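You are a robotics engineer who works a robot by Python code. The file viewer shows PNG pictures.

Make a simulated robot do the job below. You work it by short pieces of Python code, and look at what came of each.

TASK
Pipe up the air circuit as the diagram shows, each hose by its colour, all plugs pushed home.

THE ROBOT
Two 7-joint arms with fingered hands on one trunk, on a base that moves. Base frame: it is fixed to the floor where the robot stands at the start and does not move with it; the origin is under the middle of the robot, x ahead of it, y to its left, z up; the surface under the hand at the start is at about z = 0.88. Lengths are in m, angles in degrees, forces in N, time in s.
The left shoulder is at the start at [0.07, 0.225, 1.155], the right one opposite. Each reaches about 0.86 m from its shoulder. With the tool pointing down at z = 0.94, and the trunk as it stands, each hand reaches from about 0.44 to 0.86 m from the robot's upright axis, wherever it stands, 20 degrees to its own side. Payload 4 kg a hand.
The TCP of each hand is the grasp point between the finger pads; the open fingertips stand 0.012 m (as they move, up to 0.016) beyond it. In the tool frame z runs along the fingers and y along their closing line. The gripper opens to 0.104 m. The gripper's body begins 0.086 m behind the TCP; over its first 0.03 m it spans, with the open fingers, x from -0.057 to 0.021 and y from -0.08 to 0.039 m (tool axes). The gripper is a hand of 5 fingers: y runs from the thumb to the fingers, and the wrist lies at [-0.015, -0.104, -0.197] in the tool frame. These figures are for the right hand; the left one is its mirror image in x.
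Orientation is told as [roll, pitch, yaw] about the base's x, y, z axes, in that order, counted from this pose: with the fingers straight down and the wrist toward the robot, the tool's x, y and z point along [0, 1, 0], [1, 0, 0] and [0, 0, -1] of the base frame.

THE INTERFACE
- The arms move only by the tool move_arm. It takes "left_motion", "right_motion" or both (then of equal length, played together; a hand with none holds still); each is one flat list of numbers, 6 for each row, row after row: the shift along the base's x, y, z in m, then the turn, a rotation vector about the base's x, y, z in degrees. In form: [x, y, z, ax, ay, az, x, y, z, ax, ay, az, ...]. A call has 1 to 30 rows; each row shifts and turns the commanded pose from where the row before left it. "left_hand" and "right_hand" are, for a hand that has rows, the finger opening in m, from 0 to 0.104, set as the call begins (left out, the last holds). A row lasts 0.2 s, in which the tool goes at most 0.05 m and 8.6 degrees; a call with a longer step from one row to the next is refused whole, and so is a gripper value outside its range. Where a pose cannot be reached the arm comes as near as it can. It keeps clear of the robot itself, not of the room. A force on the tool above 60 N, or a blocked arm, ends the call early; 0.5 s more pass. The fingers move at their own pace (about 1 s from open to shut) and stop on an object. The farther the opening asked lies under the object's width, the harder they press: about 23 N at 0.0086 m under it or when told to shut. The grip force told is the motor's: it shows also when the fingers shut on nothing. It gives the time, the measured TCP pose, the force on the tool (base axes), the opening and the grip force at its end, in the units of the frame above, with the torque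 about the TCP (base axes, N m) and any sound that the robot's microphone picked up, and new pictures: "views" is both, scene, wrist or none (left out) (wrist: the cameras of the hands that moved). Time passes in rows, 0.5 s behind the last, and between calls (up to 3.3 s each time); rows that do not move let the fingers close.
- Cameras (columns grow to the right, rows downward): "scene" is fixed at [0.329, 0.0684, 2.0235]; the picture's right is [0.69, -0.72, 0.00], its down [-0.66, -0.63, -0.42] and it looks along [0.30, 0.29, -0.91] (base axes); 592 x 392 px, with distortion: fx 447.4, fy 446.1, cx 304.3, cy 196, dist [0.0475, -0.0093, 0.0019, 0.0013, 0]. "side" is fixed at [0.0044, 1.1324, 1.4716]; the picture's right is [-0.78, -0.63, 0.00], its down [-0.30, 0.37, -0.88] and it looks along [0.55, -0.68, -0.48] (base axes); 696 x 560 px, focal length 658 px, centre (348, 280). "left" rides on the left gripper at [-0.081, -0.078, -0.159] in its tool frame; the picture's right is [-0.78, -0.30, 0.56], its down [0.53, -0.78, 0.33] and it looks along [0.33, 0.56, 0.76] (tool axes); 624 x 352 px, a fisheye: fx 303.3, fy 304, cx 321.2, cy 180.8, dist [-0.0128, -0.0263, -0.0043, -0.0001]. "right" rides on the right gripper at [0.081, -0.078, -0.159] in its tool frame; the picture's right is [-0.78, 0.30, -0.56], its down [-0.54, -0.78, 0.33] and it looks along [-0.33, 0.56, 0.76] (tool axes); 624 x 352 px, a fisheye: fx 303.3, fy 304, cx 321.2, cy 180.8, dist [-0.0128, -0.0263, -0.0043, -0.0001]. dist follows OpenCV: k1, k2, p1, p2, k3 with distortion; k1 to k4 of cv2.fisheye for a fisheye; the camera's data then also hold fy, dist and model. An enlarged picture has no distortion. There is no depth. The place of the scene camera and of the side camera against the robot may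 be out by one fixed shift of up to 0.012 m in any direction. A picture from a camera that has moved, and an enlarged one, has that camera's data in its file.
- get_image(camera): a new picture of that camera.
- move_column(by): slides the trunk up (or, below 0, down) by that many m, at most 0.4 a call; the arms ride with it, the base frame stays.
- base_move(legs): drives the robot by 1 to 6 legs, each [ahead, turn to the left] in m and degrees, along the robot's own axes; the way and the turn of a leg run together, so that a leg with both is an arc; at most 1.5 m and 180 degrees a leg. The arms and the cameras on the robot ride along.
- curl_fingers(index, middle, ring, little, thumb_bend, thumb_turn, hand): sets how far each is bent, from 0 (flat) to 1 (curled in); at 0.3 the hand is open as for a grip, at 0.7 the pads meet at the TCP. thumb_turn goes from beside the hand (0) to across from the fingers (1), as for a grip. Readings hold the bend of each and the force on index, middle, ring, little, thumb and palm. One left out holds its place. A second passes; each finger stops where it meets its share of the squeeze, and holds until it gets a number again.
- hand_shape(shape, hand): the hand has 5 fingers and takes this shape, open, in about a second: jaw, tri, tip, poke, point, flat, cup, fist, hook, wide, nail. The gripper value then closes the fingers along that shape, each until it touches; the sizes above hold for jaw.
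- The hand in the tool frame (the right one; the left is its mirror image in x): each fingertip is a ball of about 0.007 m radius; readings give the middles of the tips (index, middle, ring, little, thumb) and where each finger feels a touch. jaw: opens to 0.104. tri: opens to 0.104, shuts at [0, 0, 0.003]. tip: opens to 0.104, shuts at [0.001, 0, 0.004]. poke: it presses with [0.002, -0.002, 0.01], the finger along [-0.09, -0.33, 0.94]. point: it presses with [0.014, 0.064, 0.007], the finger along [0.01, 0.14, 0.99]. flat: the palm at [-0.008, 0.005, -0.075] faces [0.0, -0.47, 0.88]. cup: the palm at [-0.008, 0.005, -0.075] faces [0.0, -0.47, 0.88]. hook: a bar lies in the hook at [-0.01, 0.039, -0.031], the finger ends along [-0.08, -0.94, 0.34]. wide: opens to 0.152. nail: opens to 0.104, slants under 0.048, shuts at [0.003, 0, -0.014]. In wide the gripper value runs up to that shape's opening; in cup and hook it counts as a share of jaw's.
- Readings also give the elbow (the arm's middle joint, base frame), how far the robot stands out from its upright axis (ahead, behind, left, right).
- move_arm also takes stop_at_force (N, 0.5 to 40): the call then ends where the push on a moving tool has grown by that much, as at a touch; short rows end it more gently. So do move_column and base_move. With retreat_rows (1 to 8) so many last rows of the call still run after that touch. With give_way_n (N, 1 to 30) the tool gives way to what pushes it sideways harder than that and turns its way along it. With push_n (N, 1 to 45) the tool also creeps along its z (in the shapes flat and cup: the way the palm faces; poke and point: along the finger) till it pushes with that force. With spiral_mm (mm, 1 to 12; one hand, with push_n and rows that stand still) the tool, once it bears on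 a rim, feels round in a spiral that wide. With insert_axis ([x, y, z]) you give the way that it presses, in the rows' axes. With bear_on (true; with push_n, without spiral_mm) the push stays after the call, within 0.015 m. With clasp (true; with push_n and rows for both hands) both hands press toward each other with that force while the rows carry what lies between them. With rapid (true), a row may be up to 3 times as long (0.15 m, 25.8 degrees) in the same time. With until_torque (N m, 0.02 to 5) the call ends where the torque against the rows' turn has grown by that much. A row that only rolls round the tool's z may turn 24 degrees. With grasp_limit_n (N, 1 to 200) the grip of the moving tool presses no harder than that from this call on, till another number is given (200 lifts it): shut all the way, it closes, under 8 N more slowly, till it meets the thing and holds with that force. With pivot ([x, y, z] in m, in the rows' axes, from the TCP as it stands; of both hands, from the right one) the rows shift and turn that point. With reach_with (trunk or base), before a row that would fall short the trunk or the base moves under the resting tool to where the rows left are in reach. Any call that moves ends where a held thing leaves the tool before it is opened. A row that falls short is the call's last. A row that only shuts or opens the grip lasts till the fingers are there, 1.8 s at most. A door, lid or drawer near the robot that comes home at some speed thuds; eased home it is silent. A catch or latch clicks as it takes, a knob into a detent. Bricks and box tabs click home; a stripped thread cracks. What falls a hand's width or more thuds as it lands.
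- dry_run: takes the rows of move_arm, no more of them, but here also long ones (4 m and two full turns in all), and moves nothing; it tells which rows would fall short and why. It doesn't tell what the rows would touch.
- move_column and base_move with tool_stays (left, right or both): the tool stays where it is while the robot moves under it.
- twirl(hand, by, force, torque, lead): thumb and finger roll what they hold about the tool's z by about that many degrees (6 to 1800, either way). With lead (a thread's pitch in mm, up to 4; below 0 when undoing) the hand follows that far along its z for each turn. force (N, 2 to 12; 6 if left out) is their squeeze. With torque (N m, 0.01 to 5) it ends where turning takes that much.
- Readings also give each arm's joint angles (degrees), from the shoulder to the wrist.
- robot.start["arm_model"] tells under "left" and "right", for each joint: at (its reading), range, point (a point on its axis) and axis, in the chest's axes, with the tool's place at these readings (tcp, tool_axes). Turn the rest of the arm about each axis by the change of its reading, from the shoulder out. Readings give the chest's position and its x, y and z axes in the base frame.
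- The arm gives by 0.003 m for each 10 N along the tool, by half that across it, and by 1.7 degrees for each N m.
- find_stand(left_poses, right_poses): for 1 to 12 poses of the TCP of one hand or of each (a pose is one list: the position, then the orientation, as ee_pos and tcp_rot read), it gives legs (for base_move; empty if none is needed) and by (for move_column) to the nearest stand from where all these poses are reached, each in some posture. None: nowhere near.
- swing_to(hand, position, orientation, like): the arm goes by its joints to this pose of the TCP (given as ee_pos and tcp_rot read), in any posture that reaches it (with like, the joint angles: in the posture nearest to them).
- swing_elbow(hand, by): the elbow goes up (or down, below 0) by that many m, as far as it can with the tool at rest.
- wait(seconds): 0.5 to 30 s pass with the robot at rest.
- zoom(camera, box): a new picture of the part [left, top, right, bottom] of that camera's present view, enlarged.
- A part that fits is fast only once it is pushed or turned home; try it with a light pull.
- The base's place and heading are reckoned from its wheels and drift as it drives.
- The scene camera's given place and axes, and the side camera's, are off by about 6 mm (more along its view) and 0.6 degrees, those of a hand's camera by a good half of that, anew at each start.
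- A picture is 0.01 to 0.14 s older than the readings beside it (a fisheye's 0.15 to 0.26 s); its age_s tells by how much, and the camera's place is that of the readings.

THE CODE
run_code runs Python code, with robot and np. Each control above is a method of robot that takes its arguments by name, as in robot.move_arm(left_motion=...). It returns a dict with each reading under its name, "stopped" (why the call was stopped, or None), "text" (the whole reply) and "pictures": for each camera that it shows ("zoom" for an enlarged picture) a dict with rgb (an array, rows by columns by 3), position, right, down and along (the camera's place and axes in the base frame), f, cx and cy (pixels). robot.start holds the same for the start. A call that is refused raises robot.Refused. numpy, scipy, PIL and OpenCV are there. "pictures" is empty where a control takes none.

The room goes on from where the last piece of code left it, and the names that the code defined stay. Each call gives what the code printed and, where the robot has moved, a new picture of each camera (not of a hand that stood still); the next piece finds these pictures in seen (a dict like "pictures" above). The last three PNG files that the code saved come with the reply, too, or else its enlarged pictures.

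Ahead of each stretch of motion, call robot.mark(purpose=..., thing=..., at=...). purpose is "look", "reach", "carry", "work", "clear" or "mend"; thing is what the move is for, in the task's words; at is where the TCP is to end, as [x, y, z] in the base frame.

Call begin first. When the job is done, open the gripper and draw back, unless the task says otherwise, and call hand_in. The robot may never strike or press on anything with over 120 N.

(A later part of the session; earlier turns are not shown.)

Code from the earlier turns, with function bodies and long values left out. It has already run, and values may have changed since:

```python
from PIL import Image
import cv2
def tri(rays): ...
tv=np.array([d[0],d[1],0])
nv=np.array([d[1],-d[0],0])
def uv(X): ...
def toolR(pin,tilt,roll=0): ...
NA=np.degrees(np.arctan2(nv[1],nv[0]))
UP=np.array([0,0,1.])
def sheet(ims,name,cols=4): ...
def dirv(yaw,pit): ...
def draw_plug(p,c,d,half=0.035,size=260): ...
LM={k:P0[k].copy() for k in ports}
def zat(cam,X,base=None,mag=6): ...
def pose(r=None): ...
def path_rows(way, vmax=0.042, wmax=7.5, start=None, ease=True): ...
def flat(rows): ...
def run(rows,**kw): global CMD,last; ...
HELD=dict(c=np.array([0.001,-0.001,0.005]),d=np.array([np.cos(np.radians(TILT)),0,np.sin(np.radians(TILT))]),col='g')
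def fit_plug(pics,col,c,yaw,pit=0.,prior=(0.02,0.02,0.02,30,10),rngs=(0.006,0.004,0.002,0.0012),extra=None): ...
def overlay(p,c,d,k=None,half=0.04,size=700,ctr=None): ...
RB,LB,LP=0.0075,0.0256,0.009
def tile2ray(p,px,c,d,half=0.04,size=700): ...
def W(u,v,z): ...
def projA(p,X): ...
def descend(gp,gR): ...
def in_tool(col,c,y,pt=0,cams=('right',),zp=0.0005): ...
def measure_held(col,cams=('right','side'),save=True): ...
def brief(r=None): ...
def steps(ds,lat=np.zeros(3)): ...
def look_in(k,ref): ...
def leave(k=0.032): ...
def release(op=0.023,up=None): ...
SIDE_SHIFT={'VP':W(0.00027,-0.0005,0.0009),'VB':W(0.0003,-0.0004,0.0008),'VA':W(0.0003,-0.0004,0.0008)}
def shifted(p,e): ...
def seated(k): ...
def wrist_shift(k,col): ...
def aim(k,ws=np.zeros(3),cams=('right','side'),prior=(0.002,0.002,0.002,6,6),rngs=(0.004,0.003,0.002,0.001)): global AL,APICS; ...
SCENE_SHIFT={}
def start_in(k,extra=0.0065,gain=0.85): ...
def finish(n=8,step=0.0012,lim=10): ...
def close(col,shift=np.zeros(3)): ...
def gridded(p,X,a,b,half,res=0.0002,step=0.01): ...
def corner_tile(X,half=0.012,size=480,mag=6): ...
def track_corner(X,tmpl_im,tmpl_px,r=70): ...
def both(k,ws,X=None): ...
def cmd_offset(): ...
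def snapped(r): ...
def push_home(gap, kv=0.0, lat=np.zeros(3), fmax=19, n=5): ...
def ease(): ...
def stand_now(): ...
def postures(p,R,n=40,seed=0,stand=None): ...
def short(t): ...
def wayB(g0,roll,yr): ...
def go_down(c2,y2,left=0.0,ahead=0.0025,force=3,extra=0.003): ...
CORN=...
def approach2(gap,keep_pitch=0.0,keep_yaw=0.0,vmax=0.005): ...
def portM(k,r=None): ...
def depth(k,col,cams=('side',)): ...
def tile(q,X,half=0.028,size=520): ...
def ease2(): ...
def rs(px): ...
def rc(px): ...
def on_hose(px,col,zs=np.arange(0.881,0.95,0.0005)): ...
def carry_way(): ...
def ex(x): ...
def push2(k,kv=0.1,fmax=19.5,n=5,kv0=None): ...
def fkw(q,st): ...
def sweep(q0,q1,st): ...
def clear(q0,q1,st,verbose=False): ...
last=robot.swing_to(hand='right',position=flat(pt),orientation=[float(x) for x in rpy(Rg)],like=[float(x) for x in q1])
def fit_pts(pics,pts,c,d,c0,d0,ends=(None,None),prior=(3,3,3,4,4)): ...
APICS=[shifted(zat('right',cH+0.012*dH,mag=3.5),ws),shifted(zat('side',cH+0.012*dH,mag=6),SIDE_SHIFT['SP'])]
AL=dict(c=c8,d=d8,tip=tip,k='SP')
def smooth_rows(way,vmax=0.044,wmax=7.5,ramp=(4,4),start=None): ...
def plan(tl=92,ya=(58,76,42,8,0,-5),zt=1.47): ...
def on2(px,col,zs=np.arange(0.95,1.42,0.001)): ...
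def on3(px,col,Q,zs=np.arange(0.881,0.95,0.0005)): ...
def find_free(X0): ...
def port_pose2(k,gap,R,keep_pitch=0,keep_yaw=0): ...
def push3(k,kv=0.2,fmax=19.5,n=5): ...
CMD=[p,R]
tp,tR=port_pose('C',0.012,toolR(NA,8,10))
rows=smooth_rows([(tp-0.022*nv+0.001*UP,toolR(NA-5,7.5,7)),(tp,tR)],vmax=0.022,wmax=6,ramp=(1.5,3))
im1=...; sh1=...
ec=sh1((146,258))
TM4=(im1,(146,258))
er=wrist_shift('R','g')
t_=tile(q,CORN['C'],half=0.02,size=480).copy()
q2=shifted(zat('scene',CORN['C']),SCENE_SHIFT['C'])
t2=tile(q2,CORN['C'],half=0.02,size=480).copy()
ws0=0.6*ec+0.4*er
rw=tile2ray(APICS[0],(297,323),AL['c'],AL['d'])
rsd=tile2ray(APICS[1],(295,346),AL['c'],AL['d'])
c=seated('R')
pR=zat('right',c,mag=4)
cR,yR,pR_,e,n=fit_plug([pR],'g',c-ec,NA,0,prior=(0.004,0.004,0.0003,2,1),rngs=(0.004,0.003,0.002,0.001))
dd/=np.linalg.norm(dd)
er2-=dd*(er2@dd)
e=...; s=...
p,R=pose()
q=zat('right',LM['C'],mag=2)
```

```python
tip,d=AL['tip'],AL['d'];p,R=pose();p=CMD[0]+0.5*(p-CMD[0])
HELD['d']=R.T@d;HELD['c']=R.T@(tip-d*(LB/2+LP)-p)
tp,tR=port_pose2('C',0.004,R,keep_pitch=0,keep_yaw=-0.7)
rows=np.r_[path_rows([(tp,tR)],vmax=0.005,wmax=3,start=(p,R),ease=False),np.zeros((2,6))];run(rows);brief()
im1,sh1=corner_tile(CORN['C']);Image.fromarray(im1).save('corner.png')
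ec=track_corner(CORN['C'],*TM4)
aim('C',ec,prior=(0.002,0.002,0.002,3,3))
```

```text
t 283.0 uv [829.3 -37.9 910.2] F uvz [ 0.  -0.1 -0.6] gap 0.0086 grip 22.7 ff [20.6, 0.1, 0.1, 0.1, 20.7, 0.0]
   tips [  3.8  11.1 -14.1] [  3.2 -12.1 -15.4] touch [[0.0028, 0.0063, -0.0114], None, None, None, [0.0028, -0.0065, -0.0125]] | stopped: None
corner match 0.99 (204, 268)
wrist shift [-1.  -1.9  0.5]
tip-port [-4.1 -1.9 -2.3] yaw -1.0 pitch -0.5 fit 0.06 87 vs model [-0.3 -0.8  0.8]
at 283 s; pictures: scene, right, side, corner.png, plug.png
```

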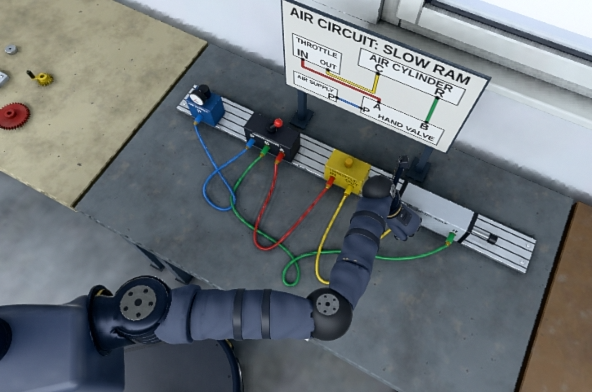

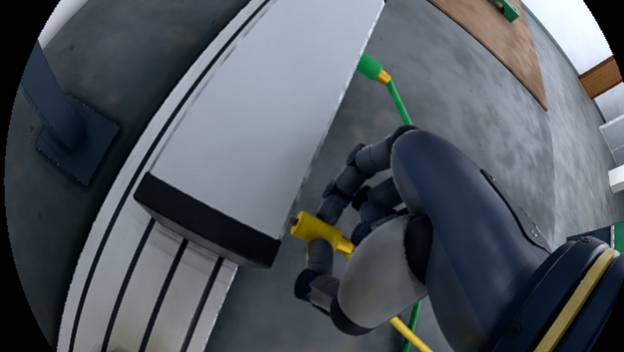

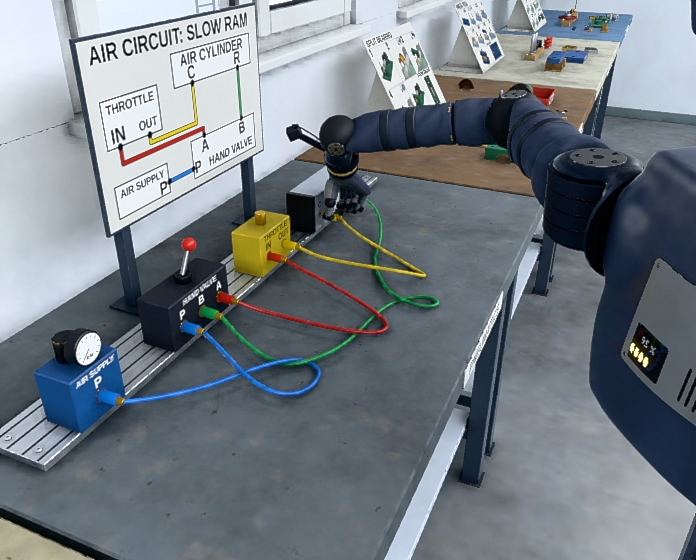

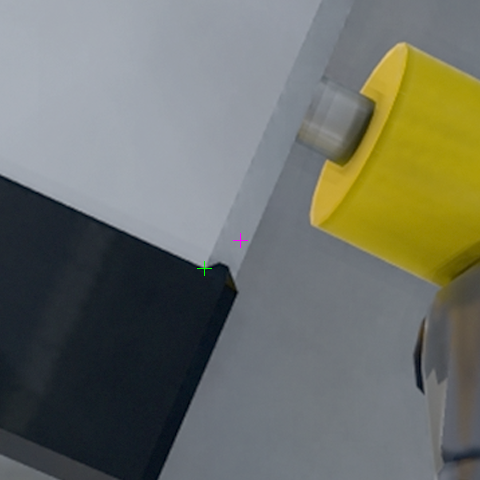

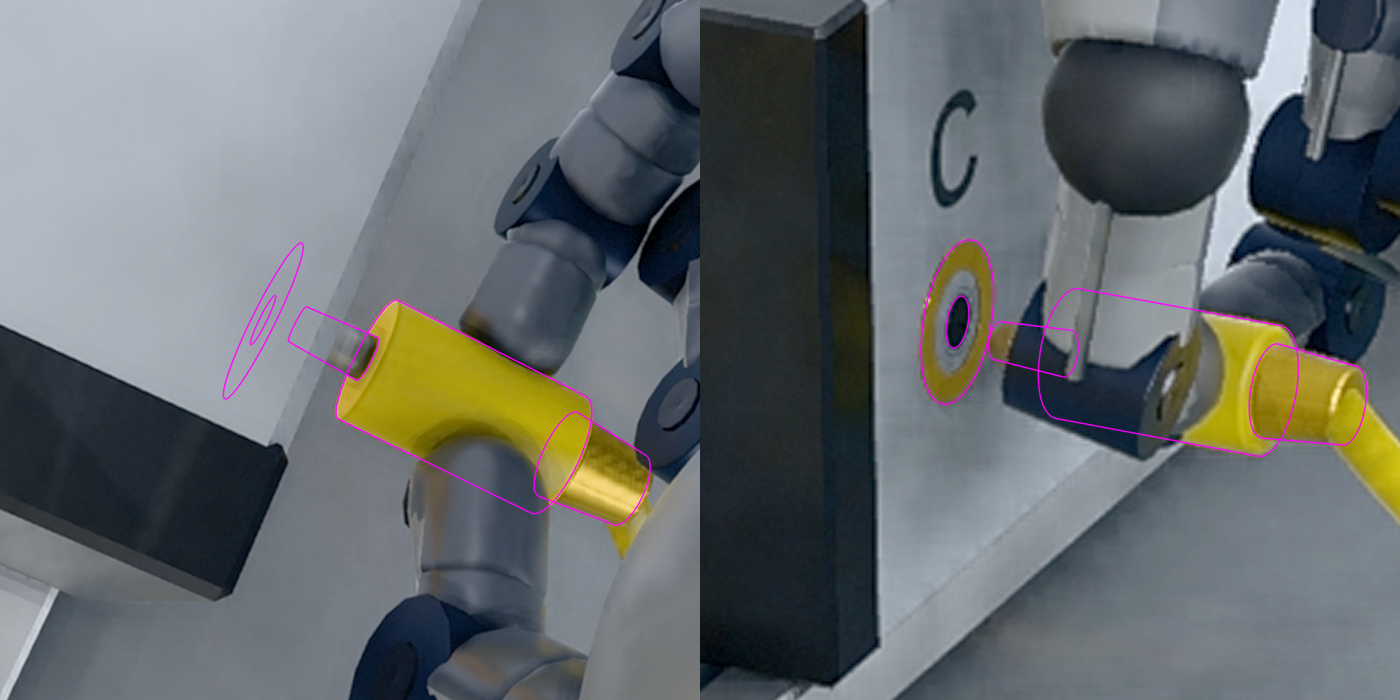

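```python
p,R=pose();HELD['d']=R.T@AL['d'];HELD['c']=R.T@(AL['c']-p)
run([np.r_[0.001*nv+0.0018*tv+0.0022*UP,0,0,0],np.zeros(6)]);brief()
ec=track_corner(CORN['C'],*TM4)
aim('C',ec,prior=(0.002,0.002,0.002,3,3))
```

```text
t 283.5 uv [829.9 -36.7 913.4] F uvz [-0.5  0.  -0.5] gap 0.0086 grip 22.6 ff [20.7, 0.0, 0.0, 0.0, 20.6, 0.0]
   tips [  3.8  11.1 -14.1] [  3.2 -12.1 -15.4] touch [[0.0041, 0.0071, -0.0119], None, None, None, [0.0032, -0.0068, -0.0124]] | stopped: None
corner match 0.99 (199, 264)
wrist shift [-1.3 -1.8  0.6]
tip-port [-3.5 -1.3  0.6] yaw -0.8 pitch 0.3 fit 0.09 87 vs model [ 0.1 -0.7 -0.6]
at 284 s; pictures: scene, side, corner.png, plug.png
```

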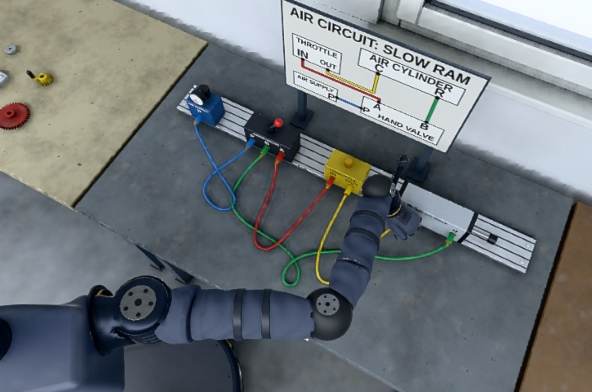

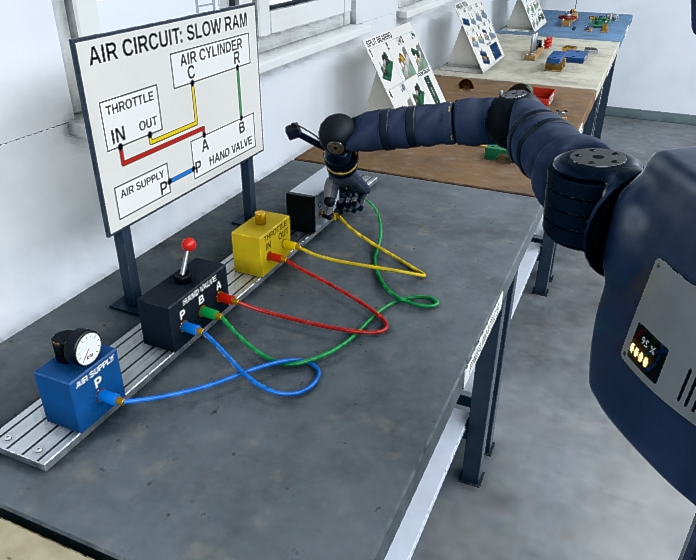

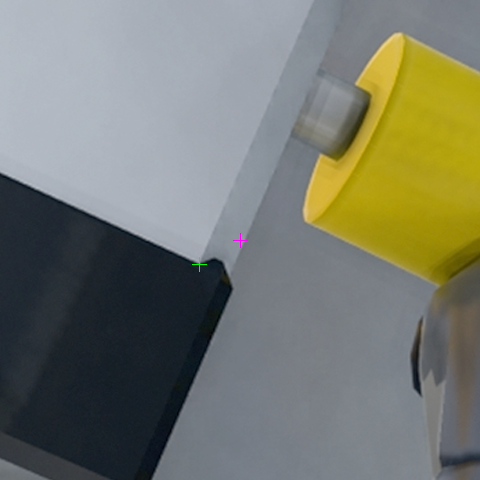

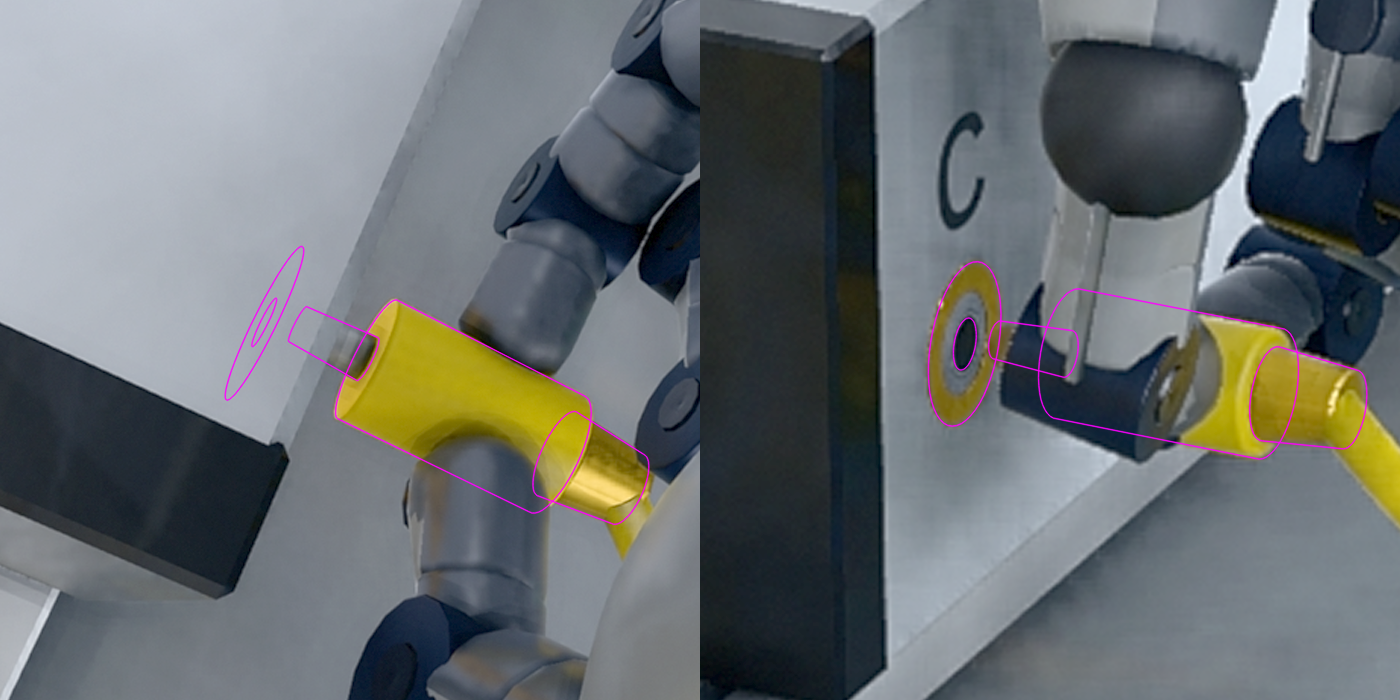

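```python
robot.mark(purpose='work',thing='yellow hose plug into port C of the cylinder',at=flat(pose()[0]+0.0125*nv))
ok=push3('C',kv=0.25);print(ok)
q=shifted(zat('side',seated('C')),SIDE_SHIFT['C']);Image.fromarray(overlay(q,seated('C'),nv,'C')).save('cmp.png')
```

```text
t 285.5 uv [837.3 -34.7 912.8] F uvz [-7.  -0.5 -0.1] gap 0.0085 grip 22.8 ff [21.5, 0.1, 0.0, 0.1, 20.6, 0.0]
   tips [  3.8  11.1 -14.1] [  2.1 -12.2 -15.8] touch [[0.0027, 0.007, -0.0119], None, None, None, [0.002, -0.007, -0.0121]] | stopped: None
F [-7.  -0.5 -0.1] M about port (u,v,z) [-0.021  0.049  0.024]
t 286.7 uv [839.2 -36.4 913.9] F uvz [-10.6  -0.7  -0.6] gap 0.0085 grip 22.9 ff [21.5, 0.1, 0.1, 0.0, 21.1, 0.0]
   tips [  4.4  11.1 -12.4] [  0.6 -10.8 -15.9] touch [[0.0038, 0.0078, -0.012], None, None, None, [0.0022, -0.0067, -0.0129]] | stopped: None
F [-10.6  -0.7  -0.6] M about port (u,v,z) [ 0.007 -0.023 -0.022]
t 287.9 uv [845.3 -35.4 912.5] F uvz [-10.3  -1.2   0.6] gap 0.0085 grip 22.9 ff [21.6, 0.1, 0.0, 0.0, 20.5, 0.0]
   tips [  4.   11.  -14.3] [  0.6 -10.8 -15.9] touch [[0.0032, 0.0068, -0.0118], None, None, None, [0.0019, -0.0069, -0.0129]] | stopped: None
   >> heard: snap
F [-10.3  -1.2   0.6] M about port (u,v,z) [0.004 0.049 0.021]
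True
at 288 s; pictures: scene, right, side, cmp.png
```

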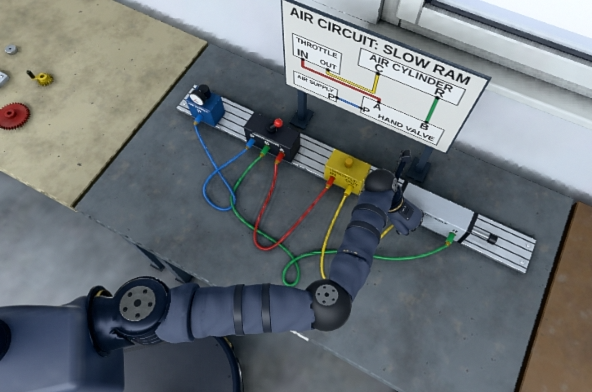

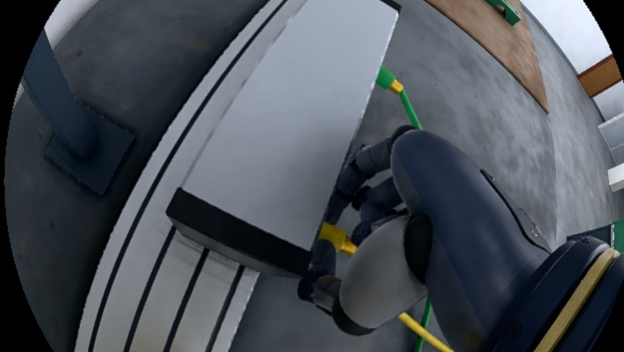

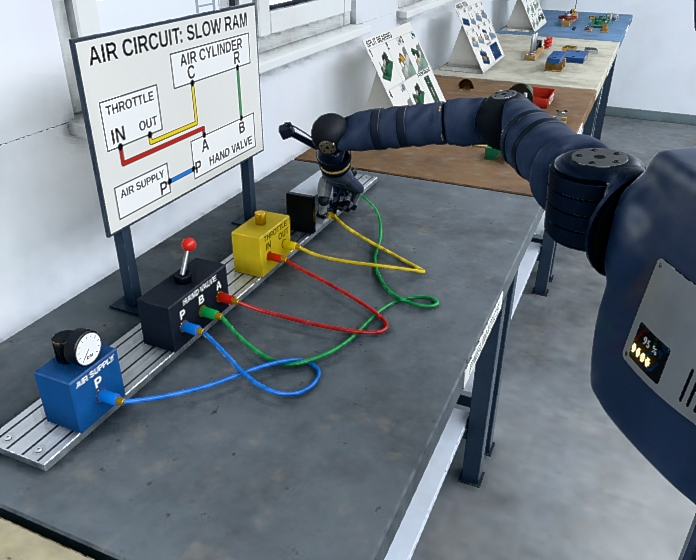

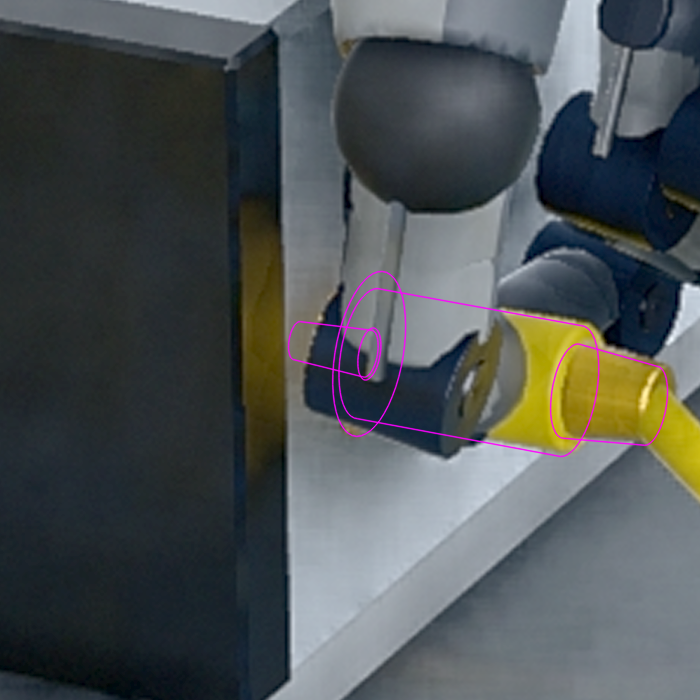

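```python
run([np.r_[0.0012*nv+0.0003*tv,0,0,0]]*2+[np.zeros(6)]*2);brief();portM('C')
q=shifted(zat('side',seated('C')),SIDE_SHIFT['C']);i1=overlay(q,seated('C'),nv,'C')
ease2();release(0.024)
q=shifted(zat('side',seated('C')),SIDE_SHIFT['C']);sheet([i1,overlay(q,seated('C'),nv,'C')],'cmp.png',2)
```

```text
t 288.8 uv [844.9 -36.7 913. ] F uvz [-12.4  -1.5  -1.4] gap 0.0085 grip 23.2 ff [22.0, 0.0, 0.0, 0.1, 19.8, 0.1]
   tips [  3.6  11.4 -13. ] [  1.7 -11.3 -16.4] touch [[0.003, 0.0069, -0.0124], None, None, None, [0.0018, -0.0056, -0.0137]] | stopped: None
F [-12.4  -1.5  -1.4] M about port (u,v,z) [ 0.006  0.007 -0.023]
t 289.3 uv [842.1 -36.  912.2] F uvz [-4.2 -0.1  3.2] gap 0.0085 grip 23.2 ff [21.3, 0.0, 0.0, 0.0, 21.5, 0.0]
   tips [  4.1  10.4 -13.5] [  3.  -12.2 -15.5] touch [[0.0031, 0.0062, -0.0122], None, None, None, [0.0031, -0.0064, -0.0128]] | stopped: None
t 290.9 uv [823.9 -43.4 939.1] F uvz [ 1.  -0.2 -0.6] gap 0.0246 grip 0.1 ff [0.0, 0.0, 0.0, 0.0, 0.0, 0.0]
   tips [  1.9  19.7 -13. ] [  2.1 -19.7 -15.4] touch None | stopped: None
at 291 s; pictures: scene, right, side, cmp.png
```

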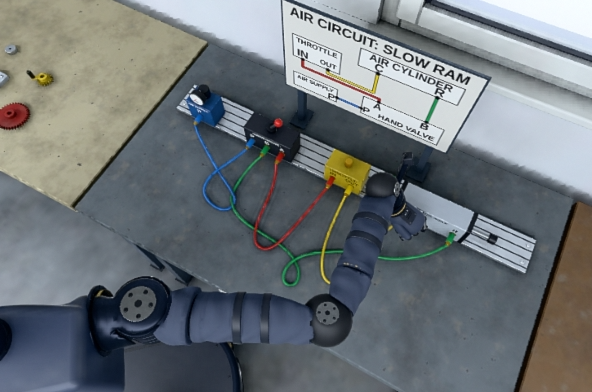

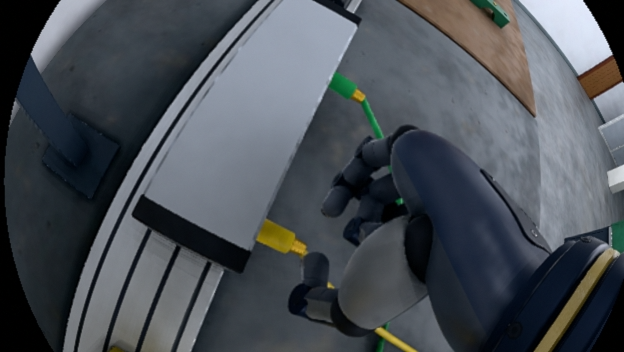

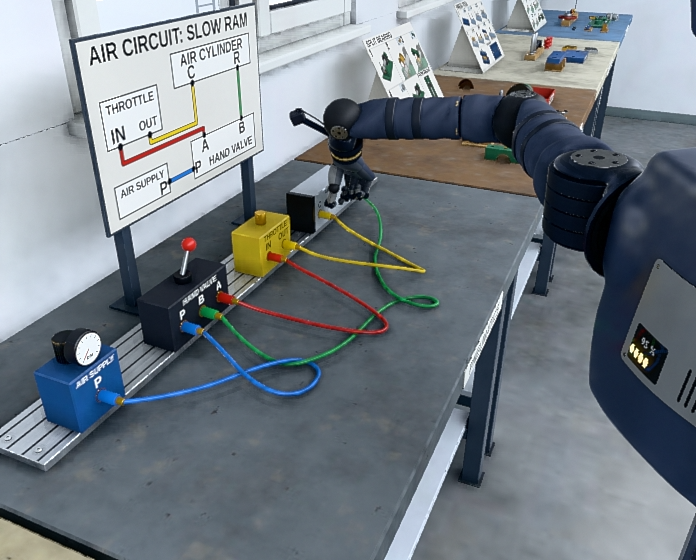

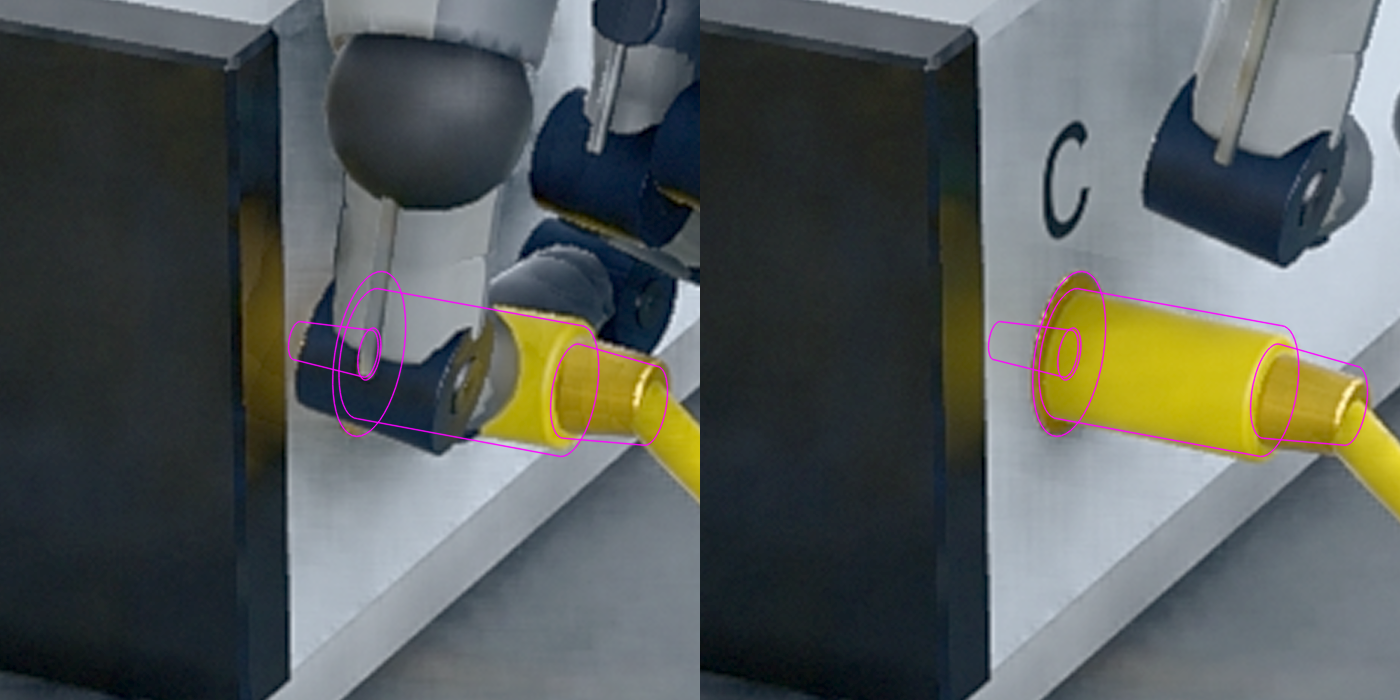

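```python
CMD=list(pose())
end=(W(0.64,-0.13,1.07),toolR(NA-15,25,12))
robot.mark(purpose='clear',thing='finished air circuit',at=flat(end[0]))
rows=smooth_rows([(W(0.77,-0.06,0.99),toolR(NA-4,15,12)),end],vmax=0.04,ramp=(2,4));s=short(robot.dry_run(right_motion=flat(rows))['text']);print(len(rows),s)
if s=='OK':
    run(rows[:3],right_hand=0.035) if False else None
    run(rows,right_hand=0.09);brief()
    ims=[]
    for k in ('SP','VP','VB','VA','IN','OUT','C','R'):
        q=shifted(zat('side',seated(k)),SIDE_SHIFT[k]);im=tile(q,LM[k]-0.008*nv+0.006*UP,half=0.034,size=380).copy();cv2.putText(im,k,(8,370),0,0.9,(255,255,255),2);ims.append(im)
    sheet(ims,'final_side.png',4)
    ims=[]
    for k in ('SP','VP','VB','VA','IN','OUT','C','R'):
        q=shifted(zat('scene',seated(k)),SCENE_SHIFT[k]);im=tile(q,LM[k]-0.008*nv+0.006*UP,half=0.034,size=380).copy();cv2.putText(im,k,(8,370),0,0.9,(255,255,255),2);ims.append(im)
    sheet(ims,'final_scene.png',4)
    for k,col in (('VP','b'),('VB','g'),('VA','r'),('IN','r'),('C','y'),('R','g')): depth(k,col,cams=('side','scene'))
    z=robot.zoom(camera='side',box=[20,0,480,440])['pictures']['zoom'];Image.fromarray(cv2.resize(z['rgb'],None,fx=1.6,fy=1.6,interpolation=cv2.INTER_CUBIC)).save('final_all.png')
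```

```text
9 OK
t 293.2 uv [ 641.4 -128.9 1070.5] F uvz [0.2 0.2 0. ] gap 0.09 grip 0.0 ff [0.0, 0.1, 0.1, 0.0, 0.1, 0.0]
   tips [-0.4 52.2  4.2] [  0.2 -52.8   3.7] touch None | stopped: None
VP tip-port [8.7 0.5 0.1] -0.1 -0.1 0.18 134
VB tip-port [ 8.9  0.2 -0.2] -0.6 0.5 0.22 154
VA tip-port [9.8 0.4 0. ] -0.0 0.9 0.25 156
IN tip-port [ 9.9 -0.  -0. ] 0.4 0.5 0.21 157
C tip-port [10.1 -0.   0. ] -0.2 0.5 0.24 143
R tip-port [9.  0.4 0.2] -1.1 0.4 0.18 155
at 293 s; pictures: scene, right, side, final_side.png, final_scene.png, final_all.png
```

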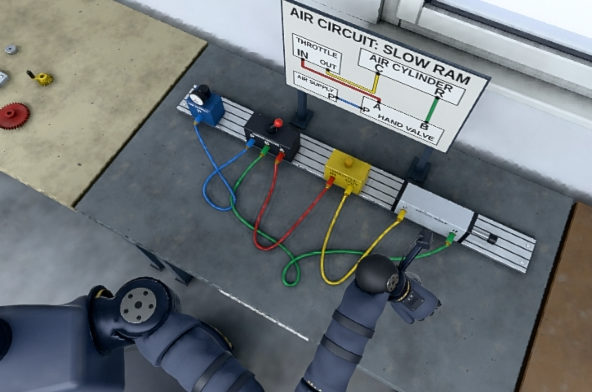

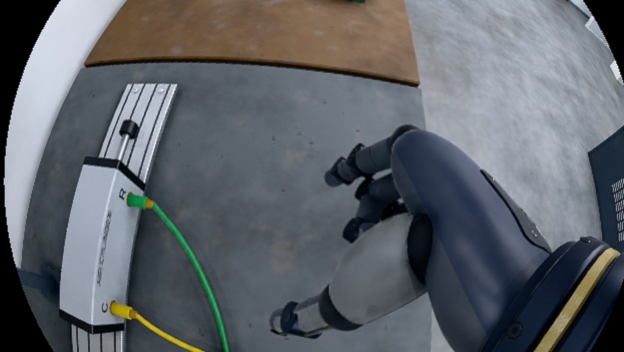

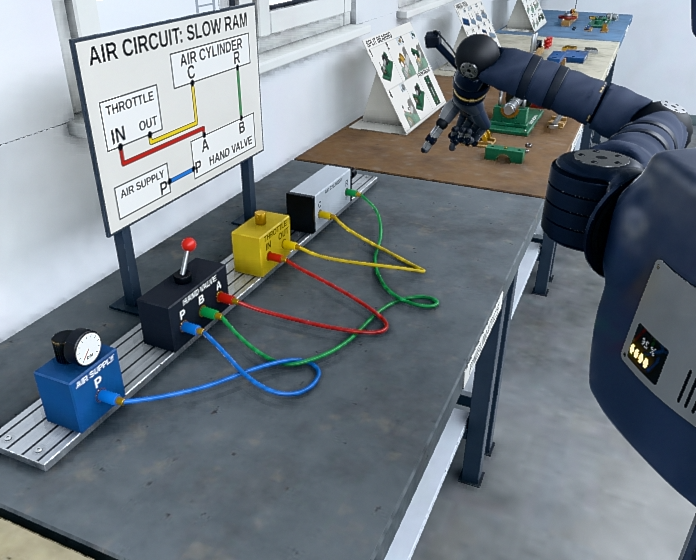

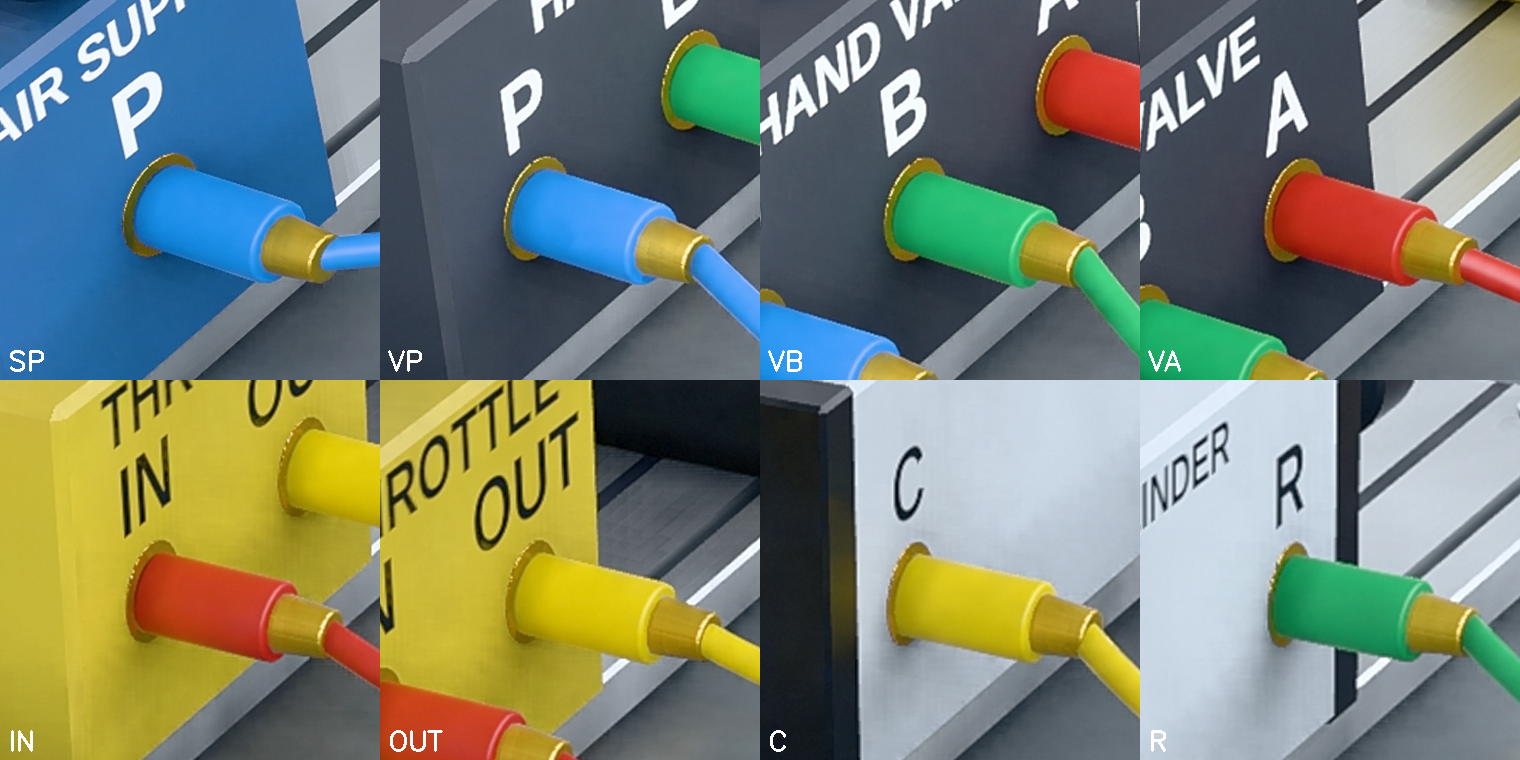

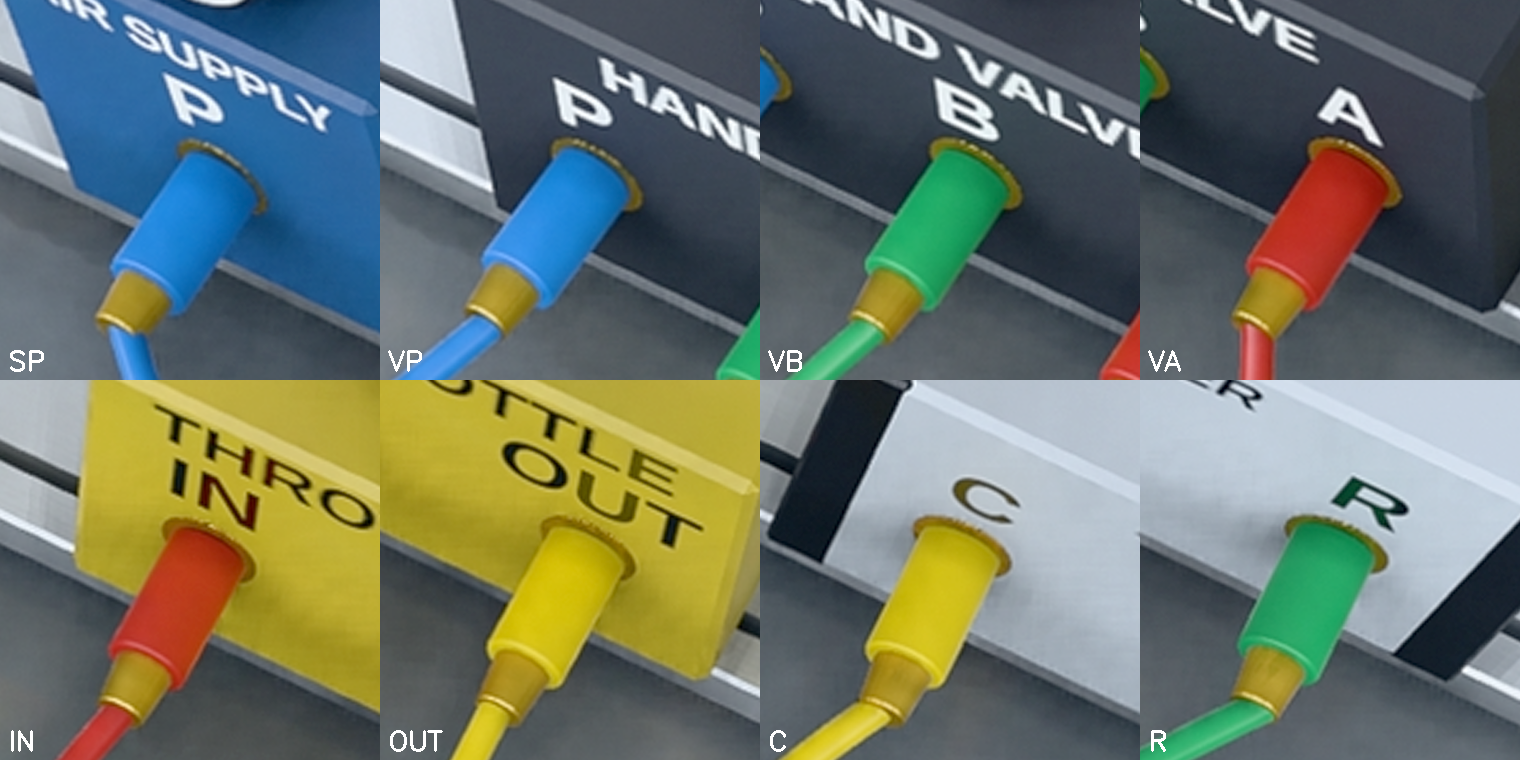

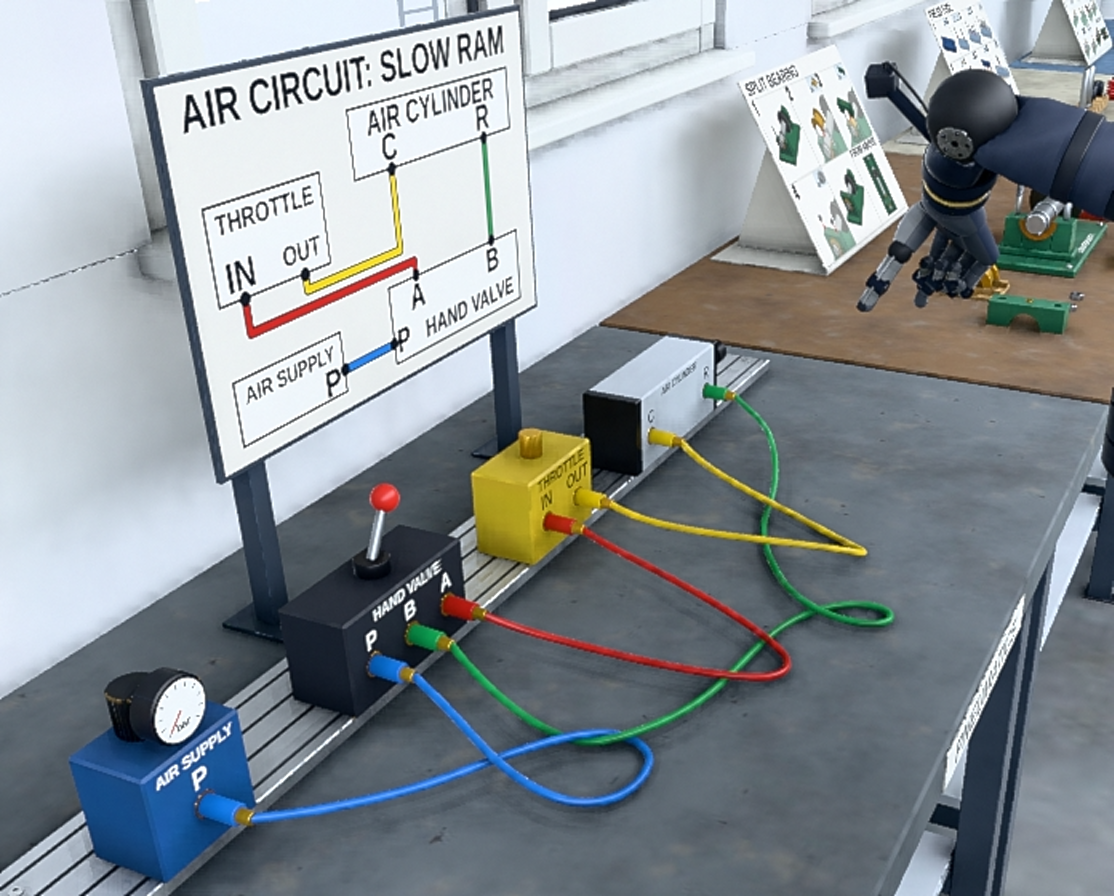

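Request:
hand_in()

```text
Handed in.
```

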